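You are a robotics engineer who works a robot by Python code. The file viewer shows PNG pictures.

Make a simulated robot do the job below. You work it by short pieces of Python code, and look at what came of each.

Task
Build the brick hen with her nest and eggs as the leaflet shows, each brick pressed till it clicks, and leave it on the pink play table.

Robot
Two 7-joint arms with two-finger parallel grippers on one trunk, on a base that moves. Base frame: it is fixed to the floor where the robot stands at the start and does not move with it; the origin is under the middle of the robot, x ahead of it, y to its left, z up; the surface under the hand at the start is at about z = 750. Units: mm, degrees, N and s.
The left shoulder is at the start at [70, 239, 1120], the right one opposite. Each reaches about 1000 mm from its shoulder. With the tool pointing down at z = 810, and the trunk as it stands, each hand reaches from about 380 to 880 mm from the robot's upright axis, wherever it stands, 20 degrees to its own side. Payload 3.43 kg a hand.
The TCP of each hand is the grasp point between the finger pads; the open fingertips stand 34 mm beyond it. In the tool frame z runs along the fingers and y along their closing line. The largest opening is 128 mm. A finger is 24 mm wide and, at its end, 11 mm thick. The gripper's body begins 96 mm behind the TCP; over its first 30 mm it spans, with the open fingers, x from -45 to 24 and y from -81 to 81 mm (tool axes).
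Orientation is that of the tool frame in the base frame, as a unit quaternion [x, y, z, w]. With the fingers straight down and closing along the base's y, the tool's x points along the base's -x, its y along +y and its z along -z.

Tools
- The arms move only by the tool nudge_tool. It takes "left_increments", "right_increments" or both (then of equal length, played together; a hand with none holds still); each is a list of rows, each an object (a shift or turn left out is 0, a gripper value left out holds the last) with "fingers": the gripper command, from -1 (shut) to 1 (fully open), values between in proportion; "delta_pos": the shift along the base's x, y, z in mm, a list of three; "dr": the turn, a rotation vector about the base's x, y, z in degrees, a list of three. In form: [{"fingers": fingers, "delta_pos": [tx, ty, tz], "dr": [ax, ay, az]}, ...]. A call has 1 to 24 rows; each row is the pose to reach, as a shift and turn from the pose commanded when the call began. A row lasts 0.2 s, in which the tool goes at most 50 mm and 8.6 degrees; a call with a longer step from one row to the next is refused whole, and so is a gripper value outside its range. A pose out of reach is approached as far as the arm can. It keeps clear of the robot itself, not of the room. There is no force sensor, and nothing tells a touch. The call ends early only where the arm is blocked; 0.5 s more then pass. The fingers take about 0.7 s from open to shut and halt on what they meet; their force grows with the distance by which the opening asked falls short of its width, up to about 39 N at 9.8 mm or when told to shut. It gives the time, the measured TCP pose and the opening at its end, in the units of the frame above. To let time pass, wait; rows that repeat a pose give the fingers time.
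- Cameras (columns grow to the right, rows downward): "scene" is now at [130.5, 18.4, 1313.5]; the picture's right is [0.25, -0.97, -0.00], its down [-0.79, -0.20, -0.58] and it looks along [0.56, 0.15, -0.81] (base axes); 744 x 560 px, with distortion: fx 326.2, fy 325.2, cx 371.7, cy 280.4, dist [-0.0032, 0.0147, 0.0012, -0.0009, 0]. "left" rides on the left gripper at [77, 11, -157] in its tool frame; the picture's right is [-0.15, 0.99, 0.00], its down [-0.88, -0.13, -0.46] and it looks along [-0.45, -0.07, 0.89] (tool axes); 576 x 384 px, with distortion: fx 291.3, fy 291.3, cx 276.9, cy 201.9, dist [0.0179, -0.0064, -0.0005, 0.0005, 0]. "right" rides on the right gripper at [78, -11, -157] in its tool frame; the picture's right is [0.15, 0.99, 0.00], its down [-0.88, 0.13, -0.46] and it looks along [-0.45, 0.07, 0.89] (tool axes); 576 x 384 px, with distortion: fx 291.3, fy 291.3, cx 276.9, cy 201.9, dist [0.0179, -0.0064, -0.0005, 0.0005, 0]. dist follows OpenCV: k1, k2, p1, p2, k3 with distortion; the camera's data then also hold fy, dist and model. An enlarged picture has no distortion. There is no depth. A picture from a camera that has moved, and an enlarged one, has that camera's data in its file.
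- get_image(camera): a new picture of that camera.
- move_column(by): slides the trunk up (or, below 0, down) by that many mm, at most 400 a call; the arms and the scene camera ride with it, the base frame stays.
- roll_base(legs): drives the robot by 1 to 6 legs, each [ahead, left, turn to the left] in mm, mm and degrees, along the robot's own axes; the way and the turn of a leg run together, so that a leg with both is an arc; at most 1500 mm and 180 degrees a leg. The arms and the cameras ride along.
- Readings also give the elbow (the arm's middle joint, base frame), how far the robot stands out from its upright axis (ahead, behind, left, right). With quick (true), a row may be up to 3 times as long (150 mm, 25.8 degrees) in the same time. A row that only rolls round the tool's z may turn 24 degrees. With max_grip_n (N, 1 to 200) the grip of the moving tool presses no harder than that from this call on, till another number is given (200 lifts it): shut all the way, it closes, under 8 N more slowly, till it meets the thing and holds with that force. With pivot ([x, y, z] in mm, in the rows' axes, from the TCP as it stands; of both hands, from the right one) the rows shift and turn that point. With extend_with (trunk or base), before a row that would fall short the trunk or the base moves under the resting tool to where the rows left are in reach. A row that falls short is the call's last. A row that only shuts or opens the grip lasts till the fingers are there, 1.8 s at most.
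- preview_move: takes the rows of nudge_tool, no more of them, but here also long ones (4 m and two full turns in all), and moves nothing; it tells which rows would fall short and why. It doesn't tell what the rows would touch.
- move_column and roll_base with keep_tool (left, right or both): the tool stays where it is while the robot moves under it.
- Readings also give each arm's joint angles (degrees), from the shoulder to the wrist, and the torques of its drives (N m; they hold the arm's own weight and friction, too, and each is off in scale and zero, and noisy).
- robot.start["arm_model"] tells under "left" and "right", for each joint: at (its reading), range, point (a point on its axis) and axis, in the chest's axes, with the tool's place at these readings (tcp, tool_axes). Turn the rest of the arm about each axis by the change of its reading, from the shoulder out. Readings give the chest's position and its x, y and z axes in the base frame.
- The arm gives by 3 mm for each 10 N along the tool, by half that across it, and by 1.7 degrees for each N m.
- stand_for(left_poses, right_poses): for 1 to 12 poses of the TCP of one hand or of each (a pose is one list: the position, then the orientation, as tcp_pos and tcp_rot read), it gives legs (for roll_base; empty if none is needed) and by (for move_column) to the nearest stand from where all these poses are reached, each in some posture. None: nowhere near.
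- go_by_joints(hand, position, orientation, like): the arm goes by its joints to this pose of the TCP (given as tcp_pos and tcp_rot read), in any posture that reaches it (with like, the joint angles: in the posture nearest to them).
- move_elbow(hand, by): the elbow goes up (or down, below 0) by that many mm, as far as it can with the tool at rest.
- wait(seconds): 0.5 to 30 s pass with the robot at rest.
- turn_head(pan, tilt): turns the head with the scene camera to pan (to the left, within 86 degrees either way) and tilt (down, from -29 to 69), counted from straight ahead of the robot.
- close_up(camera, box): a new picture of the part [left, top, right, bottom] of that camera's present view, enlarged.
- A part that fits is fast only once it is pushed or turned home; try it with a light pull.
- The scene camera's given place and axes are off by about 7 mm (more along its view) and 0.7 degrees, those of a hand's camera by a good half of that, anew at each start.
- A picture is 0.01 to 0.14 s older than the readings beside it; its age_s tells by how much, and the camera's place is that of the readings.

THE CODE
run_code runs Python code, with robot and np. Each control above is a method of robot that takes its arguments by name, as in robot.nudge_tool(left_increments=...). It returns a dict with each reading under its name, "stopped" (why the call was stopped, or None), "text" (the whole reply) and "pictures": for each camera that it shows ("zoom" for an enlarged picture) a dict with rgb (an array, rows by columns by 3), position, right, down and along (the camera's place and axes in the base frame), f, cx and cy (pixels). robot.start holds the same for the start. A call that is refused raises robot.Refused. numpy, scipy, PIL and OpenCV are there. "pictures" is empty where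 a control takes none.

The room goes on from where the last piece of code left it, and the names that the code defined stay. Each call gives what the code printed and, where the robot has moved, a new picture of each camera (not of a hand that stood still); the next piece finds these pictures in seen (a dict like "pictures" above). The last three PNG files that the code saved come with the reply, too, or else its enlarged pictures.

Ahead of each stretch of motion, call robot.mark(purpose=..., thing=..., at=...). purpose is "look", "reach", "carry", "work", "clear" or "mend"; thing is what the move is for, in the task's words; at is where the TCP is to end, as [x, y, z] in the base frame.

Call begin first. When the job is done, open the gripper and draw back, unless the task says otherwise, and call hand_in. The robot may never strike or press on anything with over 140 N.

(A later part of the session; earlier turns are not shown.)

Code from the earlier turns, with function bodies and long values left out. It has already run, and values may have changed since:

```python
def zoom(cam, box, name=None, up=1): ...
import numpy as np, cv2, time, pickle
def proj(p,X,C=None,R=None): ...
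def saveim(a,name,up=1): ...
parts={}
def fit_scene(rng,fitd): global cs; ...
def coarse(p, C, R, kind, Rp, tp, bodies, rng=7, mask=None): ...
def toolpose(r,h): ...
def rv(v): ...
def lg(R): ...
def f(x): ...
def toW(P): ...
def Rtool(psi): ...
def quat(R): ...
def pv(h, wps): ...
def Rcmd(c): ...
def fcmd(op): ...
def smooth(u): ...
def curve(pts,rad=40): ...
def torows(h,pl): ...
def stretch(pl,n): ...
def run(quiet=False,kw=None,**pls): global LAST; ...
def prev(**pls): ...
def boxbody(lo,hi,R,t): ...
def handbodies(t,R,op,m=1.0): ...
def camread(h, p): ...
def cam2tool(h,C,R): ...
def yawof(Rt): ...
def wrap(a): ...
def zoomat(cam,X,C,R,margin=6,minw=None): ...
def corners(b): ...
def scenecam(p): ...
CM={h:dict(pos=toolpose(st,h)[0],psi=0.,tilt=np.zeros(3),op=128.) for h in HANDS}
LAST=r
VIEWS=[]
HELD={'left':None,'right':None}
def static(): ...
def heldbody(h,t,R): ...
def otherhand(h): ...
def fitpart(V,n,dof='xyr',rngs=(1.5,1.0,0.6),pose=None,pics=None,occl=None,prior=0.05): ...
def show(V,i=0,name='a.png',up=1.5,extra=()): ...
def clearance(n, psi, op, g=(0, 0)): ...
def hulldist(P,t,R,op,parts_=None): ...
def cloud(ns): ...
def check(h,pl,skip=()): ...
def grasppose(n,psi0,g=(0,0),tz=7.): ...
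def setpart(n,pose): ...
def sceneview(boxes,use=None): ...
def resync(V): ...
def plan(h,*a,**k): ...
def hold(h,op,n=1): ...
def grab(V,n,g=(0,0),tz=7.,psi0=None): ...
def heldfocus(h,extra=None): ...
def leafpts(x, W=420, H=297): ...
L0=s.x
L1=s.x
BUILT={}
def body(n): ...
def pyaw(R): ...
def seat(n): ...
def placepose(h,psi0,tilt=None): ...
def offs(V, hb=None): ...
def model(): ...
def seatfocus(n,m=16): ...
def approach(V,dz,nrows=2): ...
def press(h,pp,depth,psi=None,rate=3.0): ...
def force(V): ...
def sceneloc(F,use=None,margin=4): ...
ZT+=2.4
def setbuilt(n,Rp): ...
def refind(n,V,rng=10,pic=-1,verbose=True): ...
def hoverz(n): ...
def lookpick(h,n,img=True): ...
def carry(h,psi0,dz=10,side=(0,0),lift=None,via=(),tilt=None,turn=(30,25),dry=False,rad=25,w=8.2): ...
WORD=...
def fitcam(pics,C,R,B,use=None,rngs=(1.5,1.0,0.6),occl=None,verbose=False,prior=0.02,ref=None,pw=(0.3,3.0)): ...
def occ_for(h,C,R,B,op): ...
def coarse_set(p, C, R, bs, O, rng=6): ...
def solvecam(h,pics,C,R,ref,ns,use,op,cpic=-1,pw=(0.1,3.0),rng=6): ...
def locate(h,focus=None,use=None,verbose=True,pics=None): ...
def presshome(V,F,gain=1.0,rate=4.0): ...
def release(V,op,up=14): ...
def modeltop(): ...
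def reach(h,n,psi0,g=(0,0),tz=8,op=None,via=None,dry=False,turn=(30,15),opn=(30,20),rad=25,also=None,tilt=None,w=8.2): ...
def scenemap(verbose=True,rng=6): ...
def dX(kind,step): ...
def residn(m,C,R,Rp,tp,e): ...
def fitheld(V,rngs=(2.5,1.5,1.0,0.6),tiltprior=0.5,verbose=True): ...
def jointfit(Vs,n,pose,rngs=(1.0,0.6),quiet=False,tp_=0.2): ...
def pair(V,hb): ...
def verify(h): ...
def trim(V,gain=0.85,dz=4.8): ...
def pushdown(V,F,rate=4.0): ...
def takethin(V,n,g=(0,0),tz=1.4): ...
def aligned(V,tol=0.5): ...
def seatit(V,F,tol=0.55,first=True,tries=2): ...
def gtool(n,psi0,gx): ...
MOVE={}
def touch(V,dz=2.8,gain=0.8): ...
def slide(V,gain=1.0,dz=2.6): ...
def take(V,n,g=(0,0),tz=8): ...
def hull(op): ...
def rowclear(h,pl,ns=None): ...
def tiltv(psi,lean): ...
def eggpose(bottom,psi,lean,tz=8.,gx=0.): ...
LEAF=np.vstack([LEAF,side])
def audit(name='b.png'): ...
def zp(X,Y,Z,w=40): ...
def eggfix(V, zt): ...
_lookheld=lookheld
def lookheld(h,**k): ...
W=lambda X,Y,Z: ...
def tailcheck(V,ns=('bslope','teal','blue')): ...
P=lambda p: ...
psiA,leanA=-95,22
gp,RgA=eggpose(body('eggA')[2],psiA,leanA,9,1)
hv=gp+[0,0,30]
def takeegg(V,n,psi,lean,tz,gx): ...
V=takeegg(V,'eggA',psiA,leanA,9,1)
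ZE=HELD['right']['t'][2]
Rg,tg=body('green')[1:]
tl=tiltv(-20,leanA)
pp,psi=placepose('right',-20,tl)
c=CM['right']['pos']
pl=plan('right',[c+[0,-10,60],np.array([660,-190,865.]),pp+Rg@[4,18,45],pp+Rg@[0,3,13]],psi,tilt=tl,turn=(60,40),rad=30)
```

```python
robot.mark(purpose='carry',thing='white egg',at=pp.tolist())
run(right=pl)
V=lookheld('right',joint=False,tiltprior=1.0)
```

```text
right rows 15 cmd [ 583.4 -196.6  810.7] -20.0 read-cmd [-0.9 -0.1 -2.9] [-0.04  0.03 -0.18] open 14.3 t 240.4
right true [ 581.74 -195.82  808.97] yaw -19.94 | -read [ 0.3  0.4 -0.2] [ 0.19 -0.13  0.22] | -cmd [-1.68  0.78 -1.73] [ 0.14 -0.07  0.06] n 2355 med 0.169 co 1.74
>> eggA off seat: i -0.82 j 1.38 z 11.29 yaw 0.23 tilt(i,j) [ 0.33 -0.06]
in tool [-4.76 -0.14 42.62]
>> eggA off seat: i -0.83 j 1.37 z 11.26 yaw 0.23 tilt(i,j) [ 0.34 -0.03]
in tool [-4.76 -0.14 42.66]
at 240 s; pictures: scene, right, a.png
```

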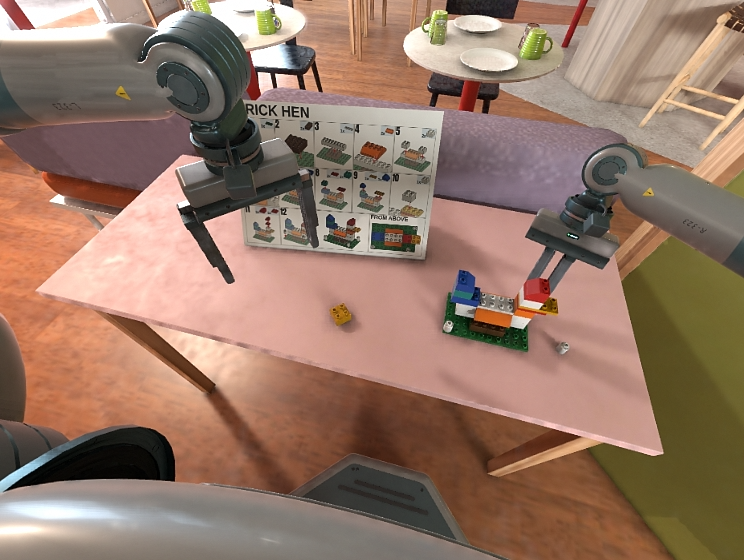

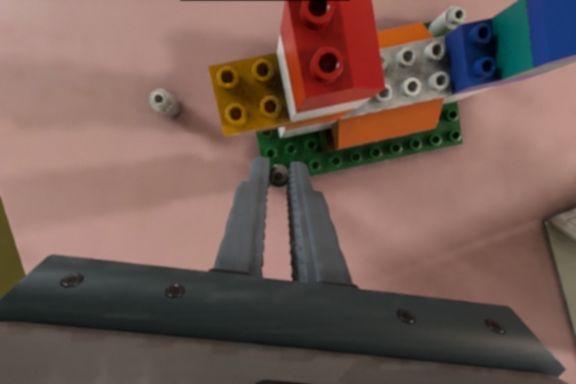

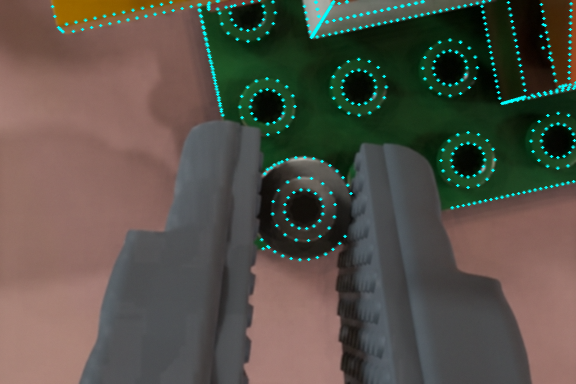

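```python
JOINT=False
def lookheld(h,**k):
    k.setdefault('joint',JOINT); k.setdefault('tiltprior',1.0)
    return eggfix(_lookheld(h,**k),ZE)
def pushdown(V,F,rate=4.0):
    h=V['h']; c=dict(CM[h]); pp,psi=placepose(h,c['psi']); a=Rcmd(c)[:,2]; f=np.array([0,0,-F])
    dl=0.15*f+0.15*(f@a)*a; z0=c['pos'][2]; z1=pp[2]+dl[2]; m=max(1,int(np.ceil((z0-z1)/rate)))
    robot.mark(purpose='work',thing=WORD[HELD[h]['n']],at=pp.tolist())
    run(**{h:[dict(c,pos=np.r_[c['pos'][:2]+dl[:2]*np.clip((pp[2]-z)/(pp[2]-z1),0,1),z]) for z in np.linspace(z0,z1,m+1)[1:]]})
    return verify(h)
V=seatit(V,15,tries=3)
```

```text
right rows 3 cmd [ 580.7 -196.4  800.5] -20.0 read-cmd [2.8 0.2 2.1] [ 0.03 -0.09 -0.32] open 14.3 t 241.4
right true [ 582.63 -195.82  802.29] yaw -20.03 | -read [-1.2  0.5  1.4] [ 0.05 -0.08  0.38] | -cmd [1.95 0.58 1.78] [ 0.09 -0.06 -0.03] n 2251 med 0.153 co 1.64
>> eggA off seat: i -0.81 j 2.23 z 4.59 yaw 0.14 tilt(i,j) [0.28 0.03]
in tool [-4.73 -0.14 42.66]
>> eggA off seat: i -0.81 j 2.22 z 4.59 yaw 0.14 tilt(i,j) [0.29 0.07]
in tool [-4.71 -0.14 42.66]
give 1.78 mm ~ 6 N
right rows 2 cmd [ 578.7 -197.1  800.3] -20.0 read-cmd [ 2.2 -0.9  1.6] [ 0.03 -0.11 -0.21] open 14.3 t 242.2
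right true [ 580.39 -196.41  802.12] yaw -19.96 | -read [-1.6  1.  -0.3] [ 0.14 -0.14  0.4 ] | -cmd [1.67 0.66 1.83] [ 0.11 -0.09  0.02] n 2281 med 0.16 co 1.71
>> eggA off seat: i -0.19 j 0.01 z 4.44 yaw 0.22 tilt(i,j) [0.31 0.03]
in tool [-4.72 -0.17 42.63]
>> eggA off seat: i -0.19 j 0.01 z 4.41 yaw 0.22 tilt(i,j) [0.31 0.03]
in tool [-4.73 -0.17 42.66]
give 1.83 mm ~ 6 N
right rows 2 cmd [ 578.  -196.8  793.5] -20.0 read-cmd [ 3.1 -1.1  5.2] [ 0.12 -0.13 -0.34] open 14.3 t 243.0
right true [ 580.14 -196.79  798.14] yaw -20.24 | -read [-1.   0.8  0.1] [ 0.18 -0.18  0.14] | -cmd [2.15 0.01 4.62] [ 0.12 -0.14 -0.27] n 2228 med 0.159 co 1.71
>> eggA off seat: i 0.10 j -0.20 z 0.45 yaw -0.07 tilt(i,j) [ 0.31 -0.02]
in tool [-4.7  -0.15 42.64]
>> eggA off seat: i 0.10 j -0.20 z 0.43 yaw -0.07 tilt(i,j) [ 0.31 -0.03]
in tool [-4.71 -0.15 42.66]
give 4.62 mm ~ 15 N
hand went down 3.98
at 243 s; pictures: scene, right, a.png
```

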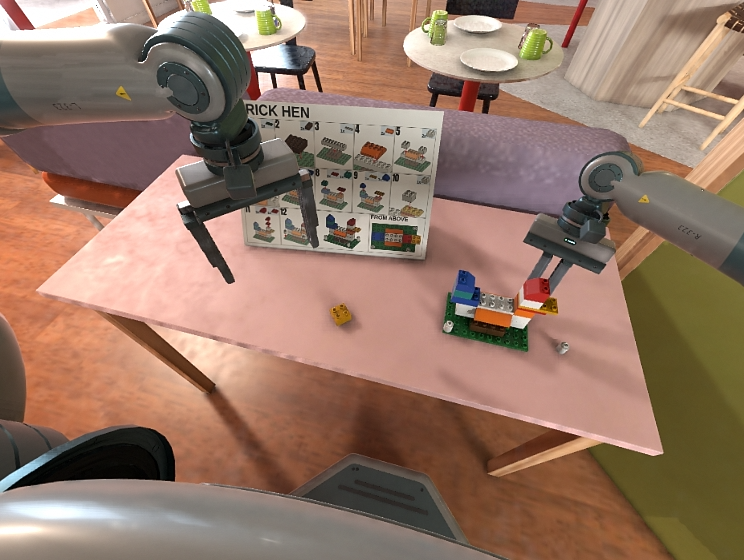

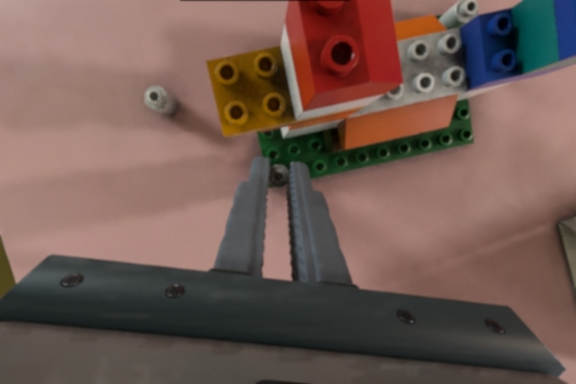

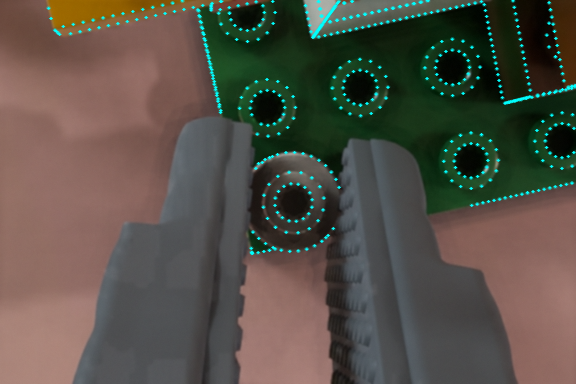

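```python
def release(V,op,up=14,F=15):
    h=V['h']; n=HELD[h]['n']; c=dict(CM[h]); z0=V['t'][2]; hb=heldbody(h,V['t'],V['Rt'])
    a=Rcmd(c)[:,2]; f=np.array([0,0,-F]); dl=(0.15*(f@a)*a)[:2]
    P=lambda z,o,s=1: dict(c,pos=np.r_[c['pos'][:2]-s*dl,z],op=o)
    robot.mark(purpose='clear',thing=WORD[n],at=[float(c['pos'][0]),float(c['pos'][1]),float(z0+up)])
    run(**{h:[P(z0-0.8,0),P(z0-0.8,0),P(z0-0.8,op)]},quiet=True); setbuilt(n,hb[1]); HELD[h]=None
release(V,26)
psiB,leanB=25,-15
gp,RgB=eggpose(body('eggB')[2],psiB,leanB,10,0)
c=CM['right']['pos']; a=Rcmd(CM['right'])[:,2]; hv=gp+[0,0,28]
pl=plan('right',[c-a*45,np.array([605,-285,880.]),hv+[10,-25,50],hv],psiB,op=32,tilt=tiltv(psiB,leanB),turn=(55,30),opn=(60,30),rad=[15,30,22])
check('right',pl); print(rowclear('right',pl), hulldist(cloud(model()),gp,RgB,32))
saveim(np.zeros((8,8,3)),'a.png')
```

```text
right: rows 11 leaflet 194 parts 4.3 (row 1) | every row is in reach
[4, 14, 31, 39, 44, 41, 39, 38, 33, 27, 27] 31.350078225981452
at 244 s; pictures: scene, right, a.png
```

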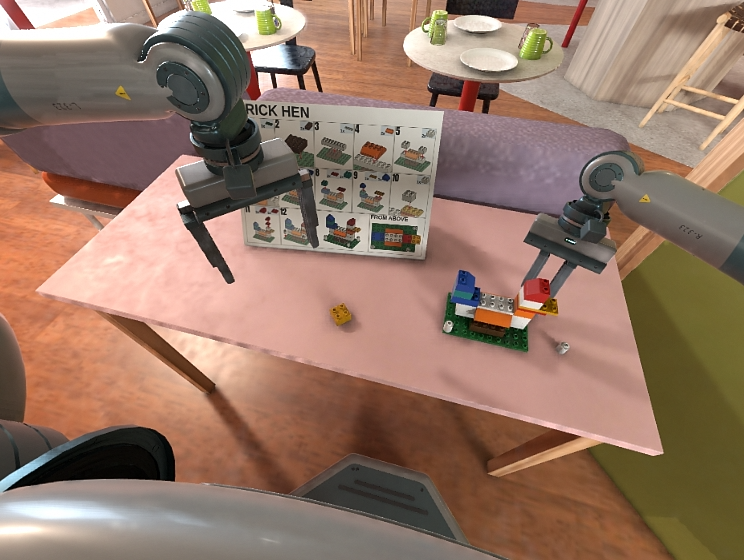

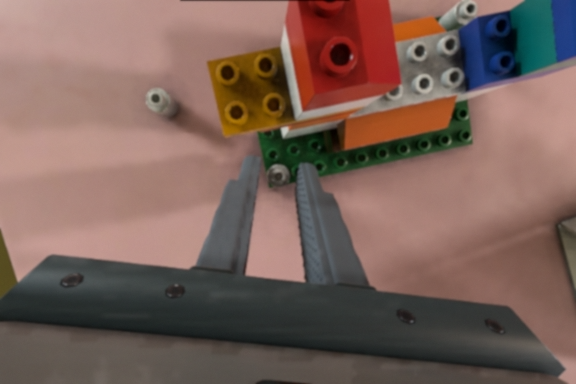

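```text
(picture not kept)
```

```python
robot.mark(purpose='reach',thing='white egg',at=gp.tolist())
run(right=pl)
V=lookpick('right','eggB')
```

```text
right rows 11 cmd [ 494.6 -265.3  820.8] 25.0 read-cmd [ 1.2 -1.4  2.3] [-0.01  0.18 -0.42] open 32.5 t 246.6
right true [ 496.05 -266.86  824.03] yaw 24.82 | -read [-0.3 -0.1 -0.9] [-0.07 -0.11  0.39] | -cmd [ 1.47 -1.54  3.21] [ 0.07  0.15 -0.18] n 1328 med 0.294 co 1.23
eggB [ 0.05  0.06 10.07] (177, 0.164)
at 247 s; pictures: scene, right, a.png
```

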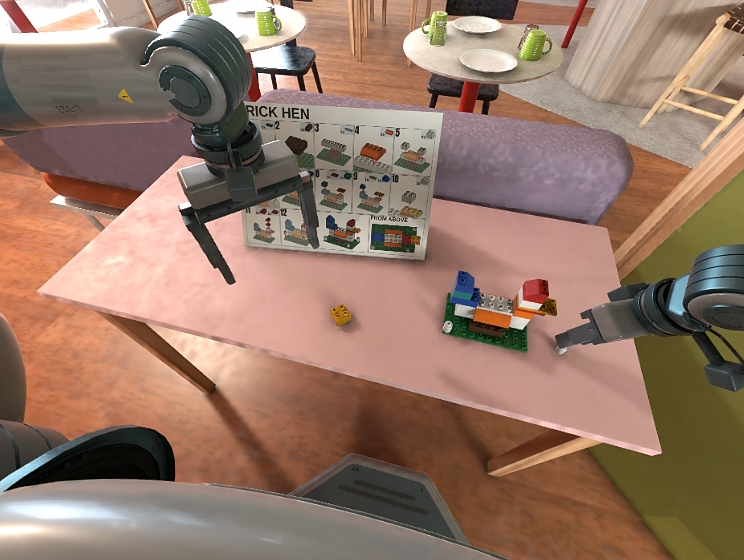

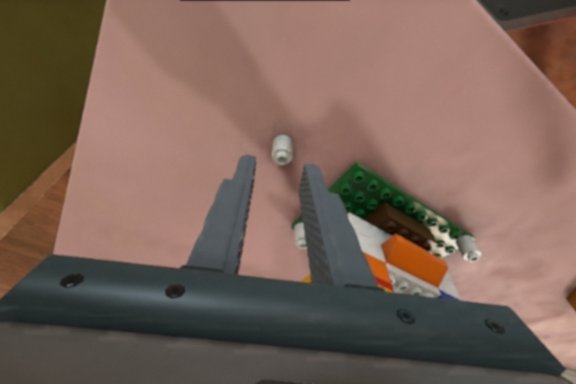

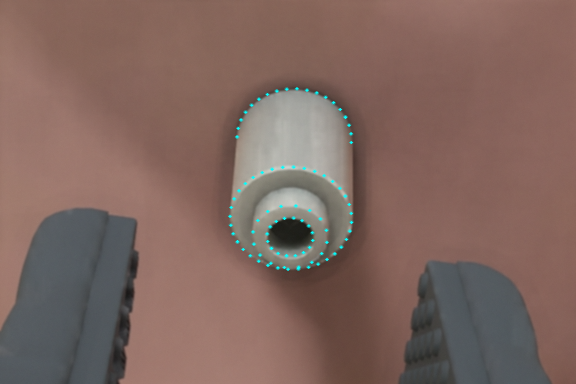

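```python
VS=sceneview([[440,290,650,440],[250,240,410,360],[425,265,549,358]],use=['spare','eggB']); refind('green',VS,5)
V=locate('right',pics=V['pics']); pose,dv,q=fitpart(V,'eggB'); setpart('eggB',pose); parts['eggB']['x'][2]=0; V['ok']=True; print(dv.round(2),q)
V=takeegg(V,'eggB',psiB,leanB,10.5,0); ZE=HELD['right']['t'][2]
Rg,tg=body('green')[1:]
tl=tiltv(psiB,leanB); pp,psi=placepose('right',psiB,tl); c=CM['right']['pos']
pl=plan('right',[c+[-12,-2,42],pp+Rg@[14,-26,42],pp+Rg@[3,-5,14]],psi,tilt=tl,rad=20,v=30)
check('right',pl); print(rowclear('right',pl),'seated: hen',hulldist(cloud([n for n in model() if n!='green']),pp,Rcmd(CM['right']),15),'studs',hulldist(cloud(['green']),pp,Rcmd(CM['right']),15))
```

```text
scene [ 0.1 -0.3 -0.2] [ 0.02  0.01 -0.  ]
refind green [ 0.92 -0.48 -0.5 ] (2502, 0.118) 1.75
right true [ 496.2  -266.8   823.65] yaw 24.46 | -read [-0.1 -0.1 -1.3] [-0.02 -0.07  0.02] | -cmd [ 1.62 -1.47  2.83] [ 0.11  0.18 -0.54] n 1328 med 0.286 co 1.23
[ -0.05  -0.06   0.     0.     0.   -10.94] (177, 0.152)
right rows 6 cmd [ 494.6 -265.3  793.3] 25.0 read-cmd [0.  0.4 0.2] [ 0.07  0.32 -0.41] open 14.5 t 248.3
right true [ 494.73 -265.22  793.13] yaw 24.41 | -read [ 1.  -1.1 -1.1] [-0.01 -0.06 -0.06] | -cmd [ 0.14  0.11 -0.19] [ 0.07  0.28 -0.59] n 959 med 0.312 co 1.23
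held eggB chg [ 0.24  0.14  0.01 -0.02  0.07  0.   -0.09 -0.02  0.05] n 65 med 0.055 | z -0.22 tilt [ 0.35 -0.05] | in tool [2.46e+00 3.00e-02 4.42e+01]
on table: in tool [ 2.47 -0.05 43.97] tips over bottom 10.3
right: rows 6 leaflet 250 parts 13.0 (row 6) held [55, 45, 36, 37, 20, 10] | every row is in reach
[36, 34, 32, 29, 20, 12] seated: hen 5.860022176631151 studs 3.2221412669759317
at 248 s; pictures: scene, right, a.png
```

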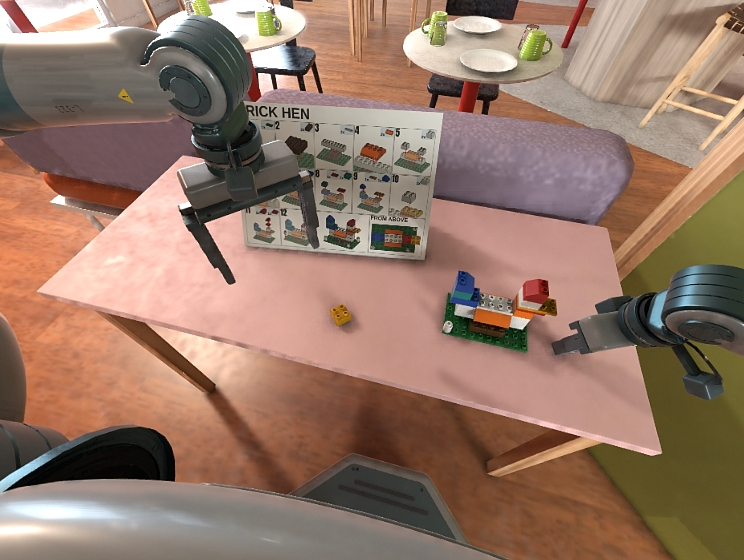

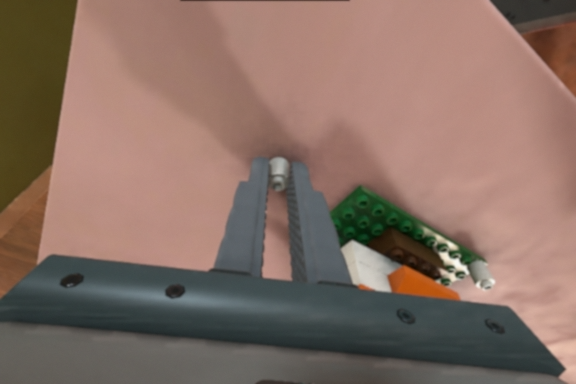

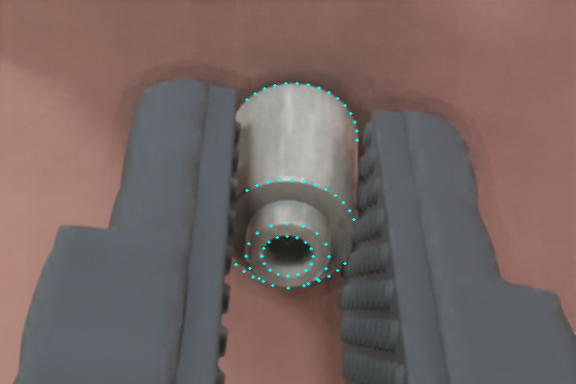

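```python
robot.mark(purpose='carry',thing='white egg',at=pp.tolist())
run(right=pl)
JOINT=True
V=lookheld('right')
```

```text
right rows 6 cmd [ 476.7 -183.5  813.5] 25.0 read-cmd [-14.5 -28.3  27.7] [-0.04  0.29 -0.42] open 14.5 t 249.7
right true [ 462.1  -211.86  840.64] yaw 24.36 | -read [-0.4 -0.4 -1.7] [ 0.02 -0.07  0.03] | -cmd [-14.64 -28.38  27.15] [ 0.08  0.21 -0.64] n 951 med 0.266 co 1.33
>> eggB off seat: i 31.59 j -19.73 z 41.32 yaw -0.49 tilt(i,j) [-0.01  0.14]
== eggB joint: i 31.44 j -19.52 z 40.89 yaw -0.47 tilt(i,j) [-0.09  0.44] n [64, 65]
in tool [ 2.52  0.06 44.21]
>> eggB off seat: i 31.54 j -19.67 z 41.08 yaw -0.47 tilt(i,j) [-0.12  0.49]
in tool [2.640e+00 4.000e-02 4.397e+01]
at 250 s; pictures: scene, right, a.png
```

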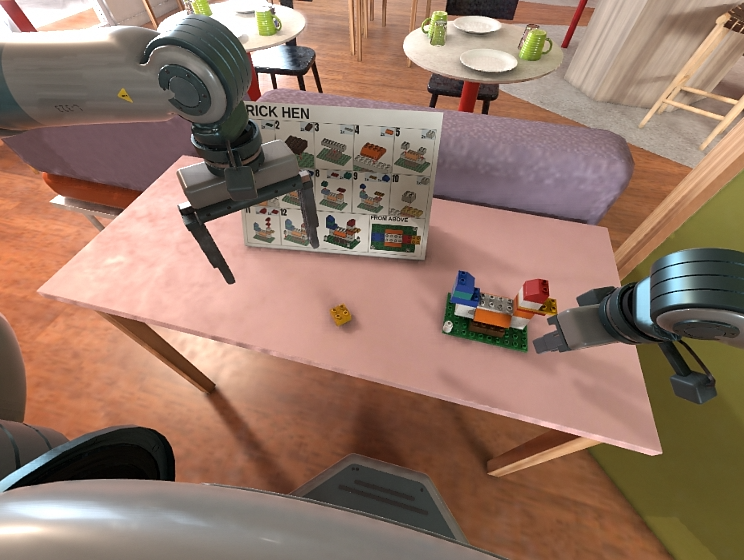

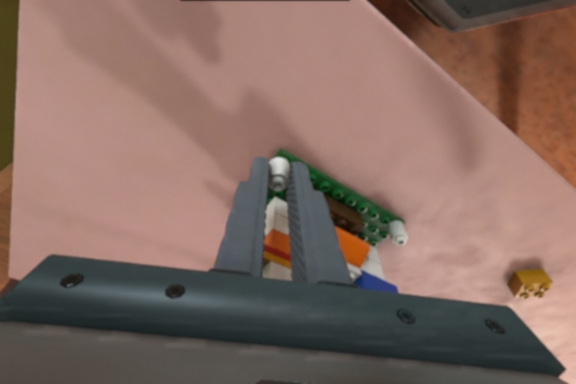

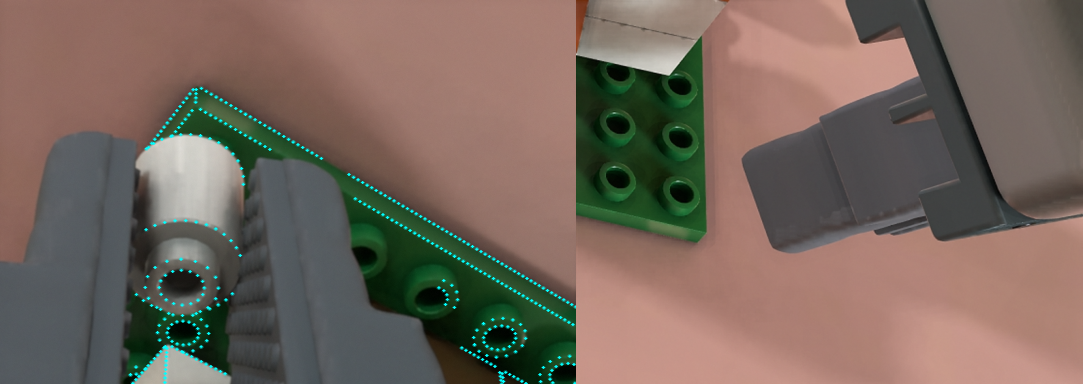

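```python
print(LAST['text']); print([q['pos'].round(1) for q in pl])
```

```text
clock: 249.7
left_tcp_pos: [447.5, 252.2, 957.7]
left_tcp_rot: [-0.386, 0.923, 0.0, 0.001]
left_opening: 127.9
left_joint angles: [93.8, 56.5, -81.0, 137.2, -79.8, 96.5, -53.1]
left_joint torques: [15.92, 0.06, 8.34, -2.79, -0.09, -0.27, -0.28]
left_elbow: [361.4, 577.9, 1151.4]
right_tcp_pos: [462.2, -211.8, 841.2]
right_tcp_rot: [-0.211, 0.969, 0.028, 0.125]
right_opening: 14.5
right_joint angles: [66.1, 54.3, -74.0, 144.3, -114.4, 91.9, -118.5]
right_joint torques: [22.54, 6.27, 9.9, 2.45, -0.05, -0.17, 0.11]
right_elbow: [356.7, -570.1, 1025.2]
right hand out of reach, approached as far as the arm can: row 4 (row 4: joint 4 at its end (1 is at the shoulder); short by 8.0 mm and 0.0 degrees)
right joints allow a turn about the tool's z of: [300.0, -60.0]
trunk travel left (down, up): [-609.0, 331.0]
robot x, y, heading: [32.5, -1.2, -0.0]
stands out: [484.0, 299.0, 652.0, 645.0]
chest position: [34.2, -0.1, 1128.6]
chest axes: [[1.0, -0.0002, -0.0032], [0.0002, 1.0, 0.0], [0.0032, 0.0, 1.0]]
head pan, tilt: [14.5, 54.1]
[array([ 489.8, -266. ,  810.4]), array([ 479.9, -258.2,  834.1]), array([ 469.2, -230.9,  838.3]), array([ 460. , -202.7,  839.4]), array([ 468.9, -187.5,  823.9]), array([ 476.7, -183.5,  813.5])]
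at 250 s; pictures: none, as the robot has not moved
```

```python
resync(V); c=CM['right']
print('zero row:',prev(right=[dict(c)]))
Rg,tg=body('green')[1:]; pp,psi=placepose('right',psiB)
pl=plan('right',[pp+Rg@[10,-13,26],pp+Rg@[3,-5,14]],rad=10,v=20)
check('right',pl); print(rowclear('right',pl)); print('seat and press:',prev(right=pl+[dict(c,pos=pp+[0,0,5]),dict(c,pos=pp-[0,0,5]),dict(c,pos=pp+Rg@[8,-8,30]),dict(c,pos=pp+Rg@[40,-10,60])]))
saveim(np.zeros((8,8,3)),'a.png')
```

```text
zero row: every row is in reach
right: rows 3 leaflet 250 parts 12.9 (row 3) held [29, 18, 10] | every row is in reach
[25, 19, 11]
seat and press: every row is in reach
at 250 s; pictures: scene, a.png
```

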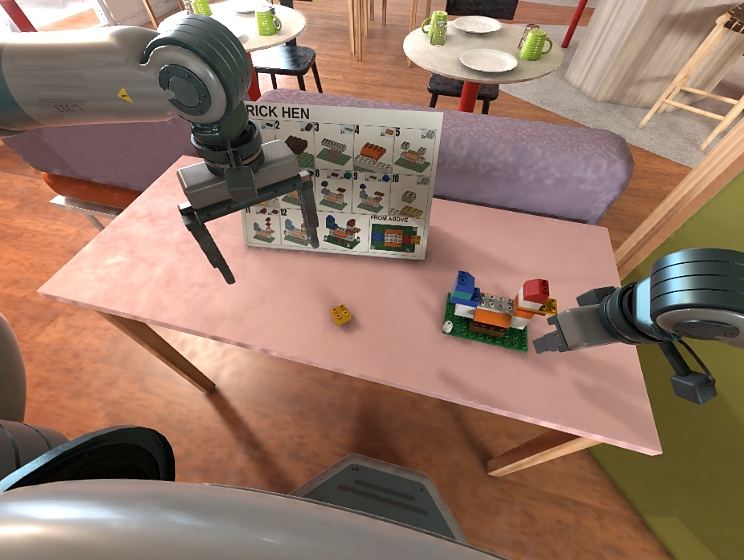

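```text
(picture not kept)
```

```python
_run0=run
def run(quiet=False,kw=None,**pls):
    r=_run0(quiet,kw,**pls)
    if 'out of reach' in r['text'] or 'short by' in r['text']: print(r['text']); raise RuntimeError('fell short')
    return r
pl=plan('right',[pp+Rg@[15,-13,26],pp+Rg@[7,-5,14]],rad=10,v=20)
robot.mark(purpose='carry',thing='white egg',at=pp.tolist())
run(right=pl)
JOINT=False
V=lookheld('right')
```

```text
right rows 3 cmd [ 476.9 -187.5  813.5] 25.0 read-cmd [ 2.2 -1.6 -1. ] [-0.04  0.29 -0.42] open 14.5 t 250.7
right true [ 478.97 -187.98  812.64] yaw 24.42 | -read [ 0.5  0.5 -0.1] [ 0.05 -0.15 -0.04] | -cmd [ 2.08 -0.49 -0.9 ] [ 0.02  0.3  -0.58] n 1013 med 0.208 co 1.44
>> eggB off seat: i 7.55 j -3.10 z 13.04 yaw -0.41 tilt(i,j) [-0.22  0.62]
in tool [2.650e+00 3.000e-02 4.399e+01]
>> eggB off seat: i 7.57 j -3.13 z 13.05 yaw -0.41 tilt(i,j) [-0.25  0.66]
in tool [2.680e+00 2.000e-02 4.397e+01]
at 251 s; pictures: scene, right, a.png
```

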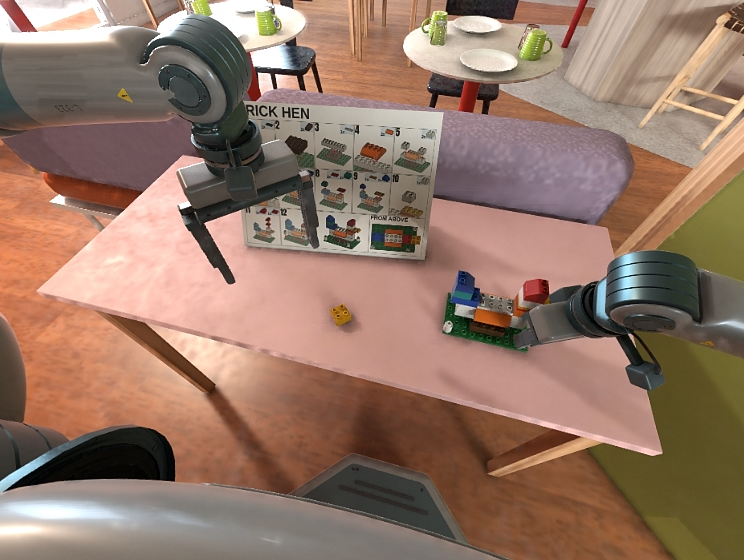

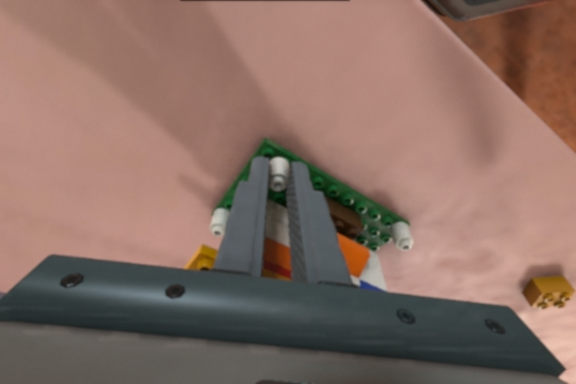

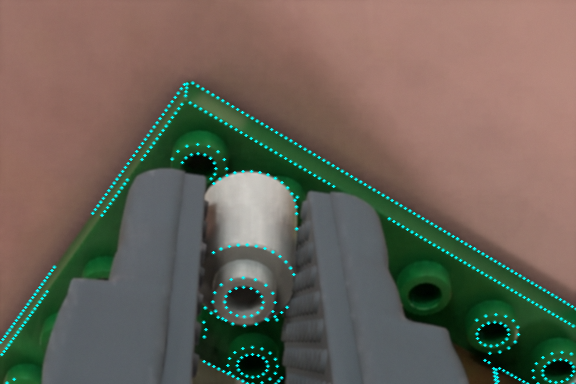

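```python
resync(V); c=CM['right']; pp,psi=placepose('right',psiB); d=(pp-c['pos'])[:2]; d=d-np.clip(d*0.2,-0.5,0.5); MOVE['right']=d
R_=lambda a,z: dict(c,pos=np.r_[c['pos'][:2]+a*d,pp[2]+z])
run(right=[R_(0.7,8.5),R_(1,6.2),R_(1,2.8)])
V=lookheld('right'); force(V)
```

```text
right rows 3 cmd [ 481.5 -181.   802.3] 25.0 read-cmd [-1.3  2.   1.7] [-0.11  0.16 -0.55] open 14.5 t 251.5
right true [ 481.11 -179.34  803.29] yaw 24.4 | -read [ 1.  -0.6 -0.7] [0.16 0.07 0.02] | -cmd [-0.38  1.66  0.94] [ 0.03  0.17 -0.6 ] n 1093 med 0.233 co 1.48
>> eggB off seat: i -1.11 j -0.96 z 3.70 yaw -0.44 tilt(i,j) [-0.23  0.61]
in tool [2.66e+00 2.00e-02 4.40e+01]
>> eggB off seat: i -1.11 j -0.99 z 3.72 yaw -0.44 tilt(i,j) [-0.22  0.65]
in tool [2.690e+00 3.000e-02 4.397e+01]
give 0.94 mm ~ 3 N
at 252 s; pictures: scene, right, a.png
```

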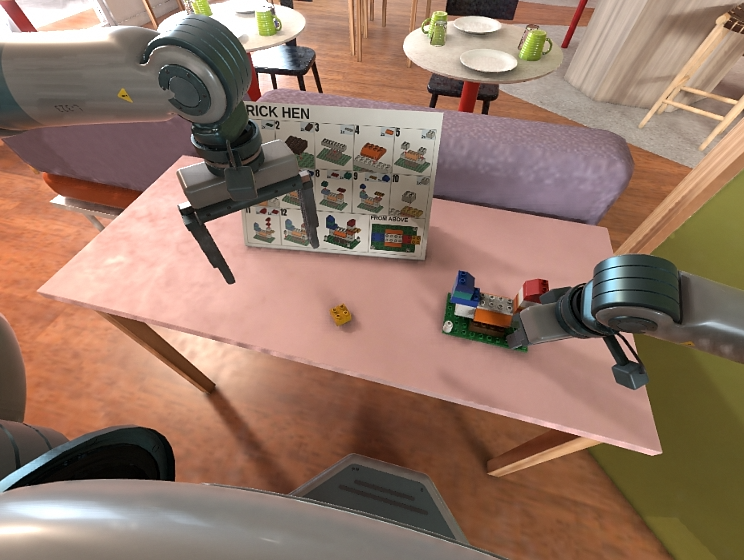

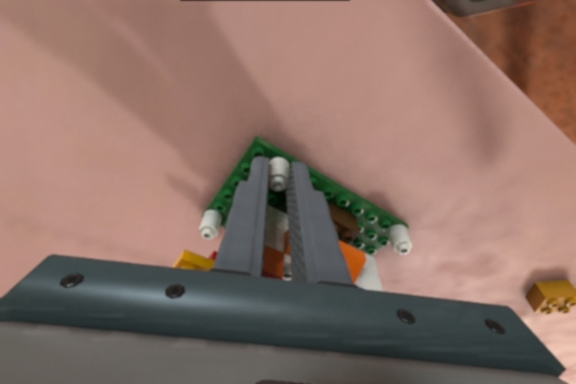

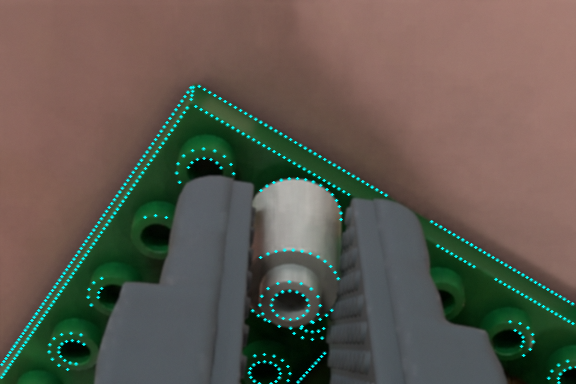

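```python
ZE=43.55; V=eggfix(V,ZE); ztop=V['t'][2]
V=seatit(V,15,first=False,tries=3); print('from stud top',ztop-V['t'][2])
```

```text
>> eggB off seat: i -0.96 j -1.24 z 4.08 yaw -0.44 tilt(i,j) [-0.21  0.68]
in tool [2.880e+00 1.000e-02 4.355e+01]
right rows 2 cmd [ 482.5 -183.1  801.8] 25.5 read-cmd [-0.4  1.1 -1.4] [ 0.04  0.2  -0.42] open 14.5 t 252.5
right true [ 482.08 -180.47  801.36] yaw 24.88 | -read [ 0.  -0.2 -0.5] [ 0.17 -0.07 -0.05] | -cmd [-0.43  2.67 -0.43] [ 0.27  0.21 -0.59] n 1058 med 0.216 co 1.47
>> eggB off seat: i -0.07 j -0.16 z 1.99 yaw 0.04 tilt(i,j) [-0.09  0.66]
in tool [2.790e+00 2.000e-02 4.375e+01]
>> eggB off seat: i 0.00 j -0.27 z 2.16 yaw 0.04 tilt(i,j) [-0.1   0.66]
in tool [ 2.88  0.   43.55]
give -0.43 mm ~ -1 N
right rows 2 cmd [ 483.  -182.9  794.8] 25.5 read-cmd [-0.4  1.8  3.5] [-0.03  0.07 -0.55] open 14.5 t 253.2
right true [ 482.12 -180.32  799.06] yaw 24.85 | -read [0.1 0.3 0.1] [ 0.11 -0.08 -0.09] | -cmd [-0.9   2.57  4.22] [ 0.16  0.08 -0.62] n 1020 med 0.218 co 1.47
>> eggB off seat: i -0.13 j 0.03 z -0.33 yaw 0.01 tilt(i,j) [-0.21  0.51]
in tool [ 2.75 -0.   43.79]
>> eggB off seat: i -0.05 j -0.11 z -0.12 yaw 0.01 tilt(i,j) [-0.21  0.5 ]
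in tool [ 2.850e+00 -2.000e-02  4.355e+01]
give 4.22 mm ~ 14 N
hand went down 2.30
from stud top 4.228700935190318
at 253 s; pictures: scene, right, a.png
```

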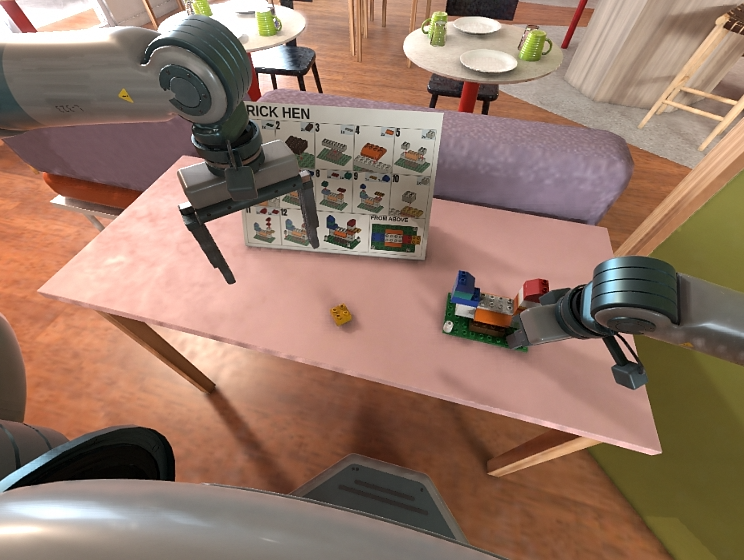

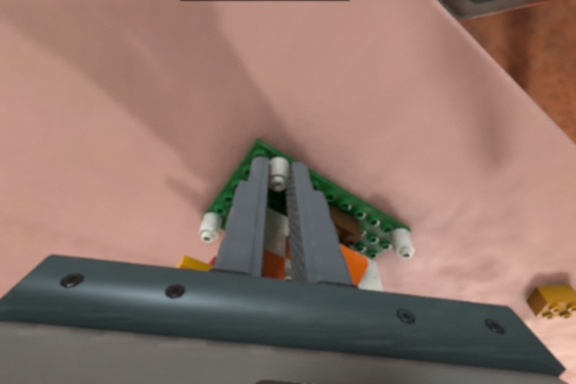

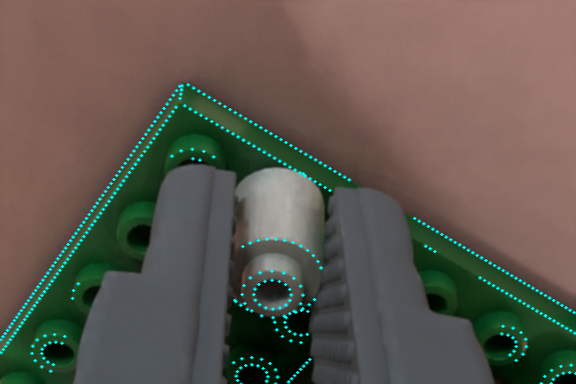

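```python
release(V,25)
c=CM['right']['pos']; a=Rcmd(CM['right'])[:,2]
pl=plan('right',[c-a*27,c+np.array([-12,-70,36]),np.array([500,-350,930.])],10,op=128,tilt=[0,0,0],turn=(95,10),opn=(125,10),rad=[10,30],v0=9)
check('right',pl); print(rowclear('right',pl))
saveim(np.zeros((8,8,3)),'a.png')
```

```text
right: rows 8 leaflet 241 parts 2.2 (row 1) | every row is in reach
[2, 6, 20, 35, 42, 48, 58, 69]
at 254 s; pictures: scene, right, a.png
```

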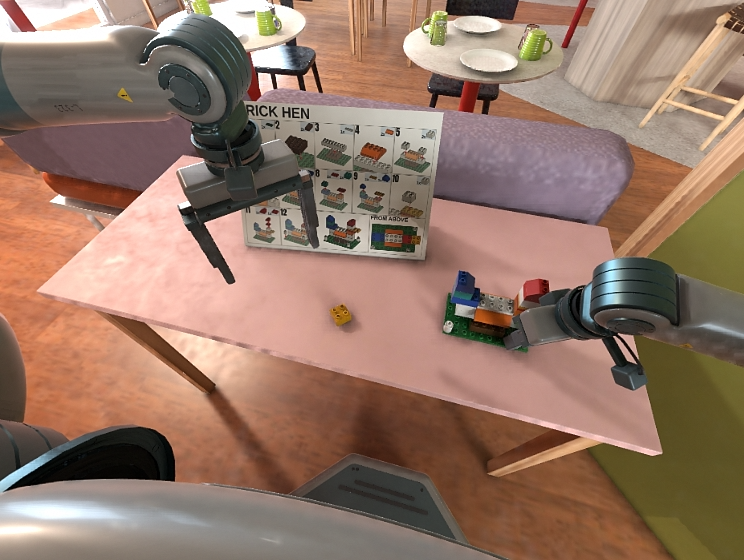

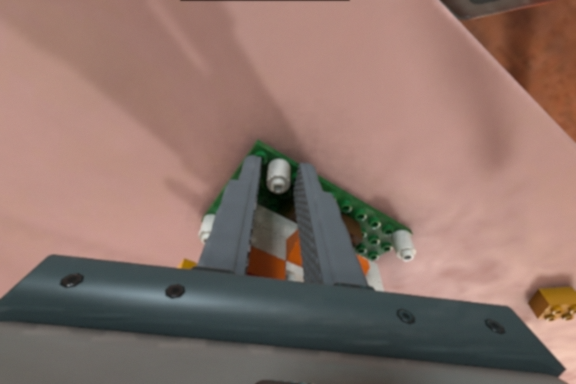

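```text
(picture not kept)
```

```python
c0=dict(CM['right'])
first=[dict(c0,pos=c-a*s) for s in (10,22,30)]
CM['right']=dict(first[-1])
rest=plan('right',[c+np.array([-12,-70,38]),np.array([500,-350,930.])],10,op=128,tilt=[0,0,0],turn=(65,10),opn=(95,10),rad=30,v0=9)
CM['right']=c0; pl=first+rest
txt=prev(right=pl); print(txt,rowclear('right',pl)); assert 'every row' in txt
robot.mark(purpose='clear',thing='finished brick hen',at=[500,-350,930])
run(right=pl)
def audit(name='b.png'):
    VS=sceneview([[440,290,650,440],[250,240,410,360],[425,265,549,358]],use=['spare','green']); refind('green',VS,4)
    F=np.vstack([corners(body(n)) for n in model()]); VS=sceneloc(F,use=['green']); out=[]
    for n in BUILT:
        pose,dv,q=fitpart(VS,n,dof='z',rngs=(1.5,1,0.6)); out.append('%s %.2f(%d)'%(n,pose[1][2]-seat(n)[0][2],q[0]))
    print('; '.join(out)); saveim(VS['pics'][0]['rgb'],name,1.6); return VS
VS=audit('a.png')
p=robot.get_image(camera='scene')['pictures']['scene']; C,R=scenecam(p); Rg,tg=body('green')[1:]
zs=[zp(-55,-16,45,40),zp(45,-16,45,40),zp(-62,-16,95,40),zp(55,-16,110,40)]
saveim(np.vstack([np.hstack([z['rgb'] for z in zs[:2]]),np.hstack([z['rgb'] for z in zs[2:]])]),'b.png')
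```

```text
every row is in reach [2, 4, 12, 14, 19, 31, 38, 43, 50, 60, 70]
right rows 11 cmd [ 500. -350.  930.] 10.0 read-cmd [ 1.8  2.4 -1. ] [ 0.2   0.36 -0.13] open 127.8 t 257.3
scene [-0.7  0.7 -1.3] [-0.02 -0.1  -0.06]
refind green [ 0.04 -0.01  0.03] (2401, 0.136) 1.83
brownB 0.19(386); brownA 0.19(327); long 0.14(375); wingL 0.44(125); wingR 0.29(499); whiteM 0.17(154); whiteL 0.30(207); wplate 0.14(964); orange 0.21(279); blue 0.22(609); red3 0.38(329); teal 0.24(343); yplate 0.40(660); bslope 0.39(629); whiteR 0.51(343); red2 0.23(257); rslope 0.18(591); eggC 0.03(175); eggA 0.00(0); eggB 0.19(175)
at 257 s; pictures: scene, right, a.png, b.png
```

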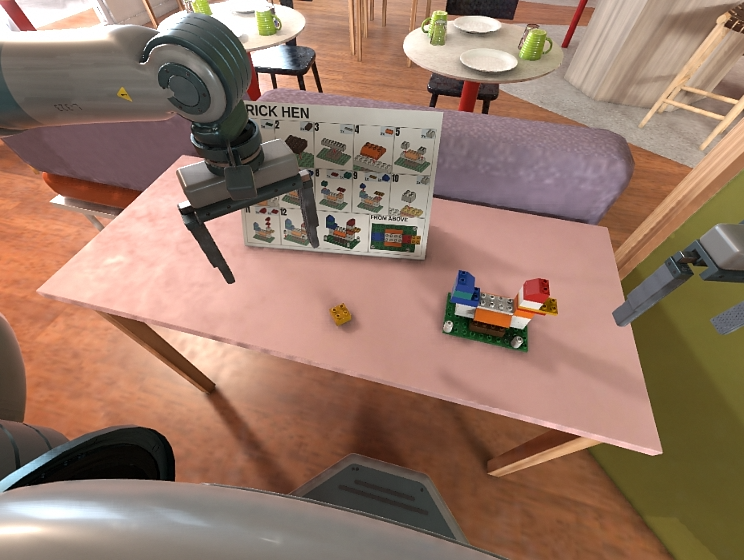

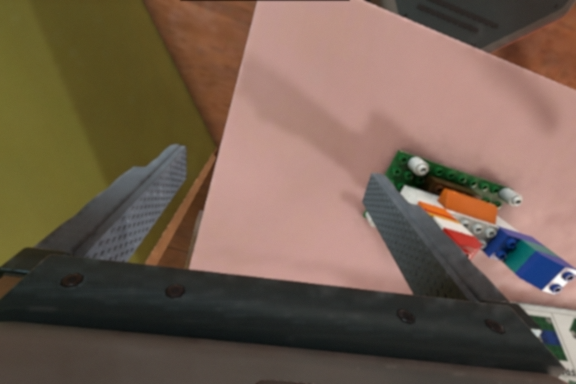

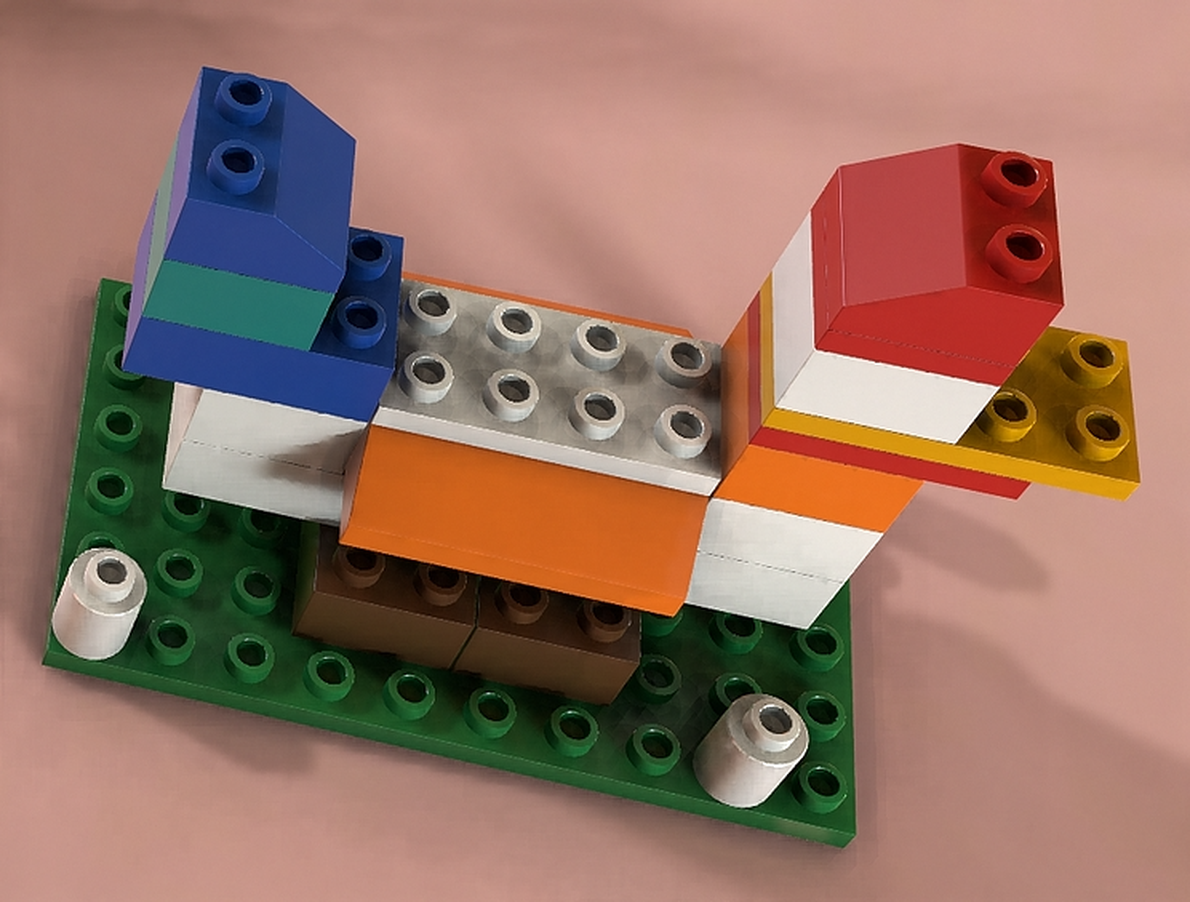

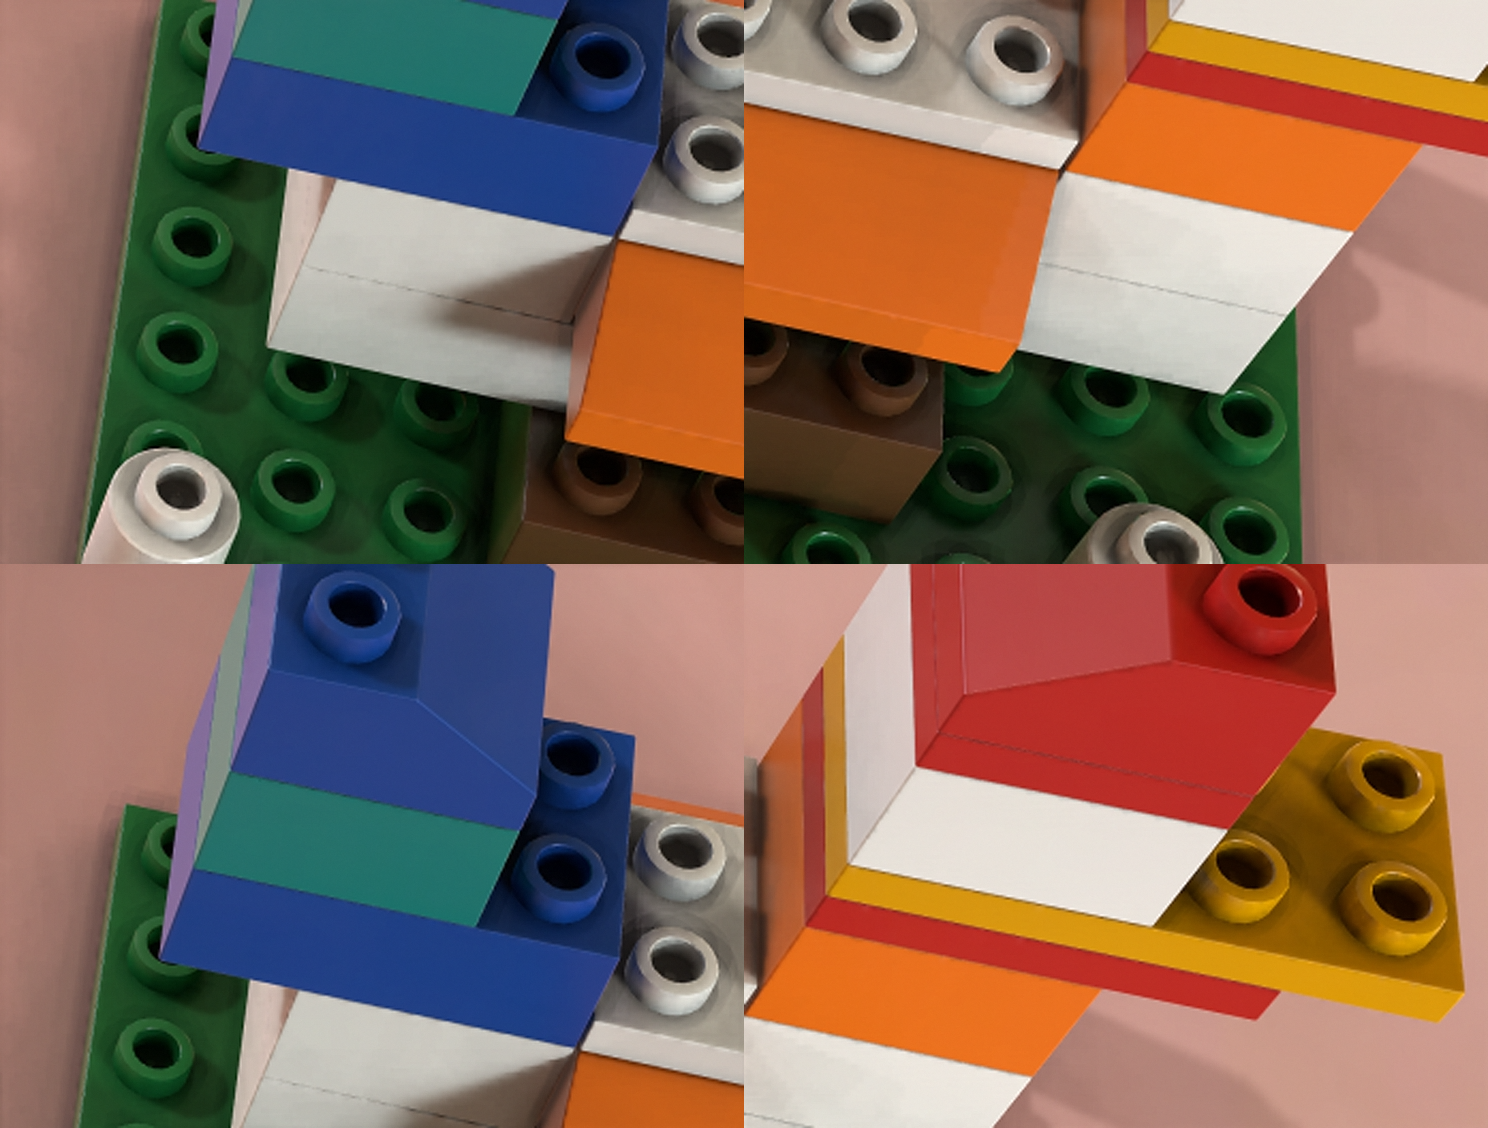

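```python
for Vv in [v for v in VIEWS if v['h']=='right' and 'eggA' in v['ns']][-5:]:
    b=Vv['B'][Vv['ns'].index('eggA')]
    pose,dv,q=fitpart(Vv,'eggA',dof='z',pose=b[1:],rngs=(2,1.2,0.8)); print('back egg z',dv[2].round(2),q)
VS=sceneview([[440,290,650,440],[250,240,410,360]],use=['spare','green']); print('spare',fitpart(VS,'spare')[1].round(2))
zl=zoom('scene',[215,85,465,275]); 
print('leaflet corners expected',proj(zl,leafpts(L1,*L0[4:])[0]+[0,0,0],VS['C'],VS['R']).round())
saveim(zl['rgb'],'a.png'); print(LAST['left_opening'],LAST['right_opening'])
```

```text
back egg z 0.0 (0, 9)
back egg z -0.1 (34, 0.205)
back egg z 0.01 (65, 0.32)
back egg z -0.04 (62, 0.257)
back egg z -0.11 (63, 0.239)
scene [-0.1  0.3 -1. ] [ 0.   -0.04 -0.03]
spare [ 0.04  0.04  0.    0.    0.   -0.08]
leaflet corners expected [[621. 517.]
 [ 87. 474.]
 [677.  78.]
 [ 42.  44.]]
127.9 127.8
at 257 s; pictures: a.png
```

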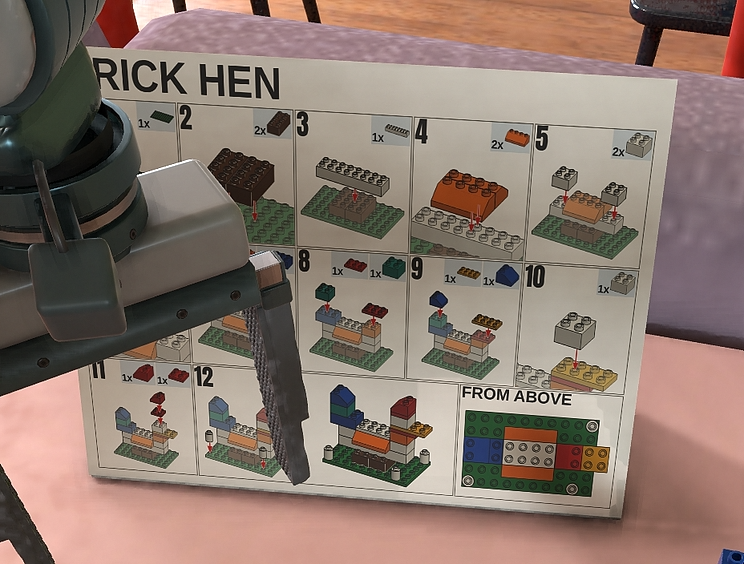

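Request:
hand_in()

```text
Handed in.
```

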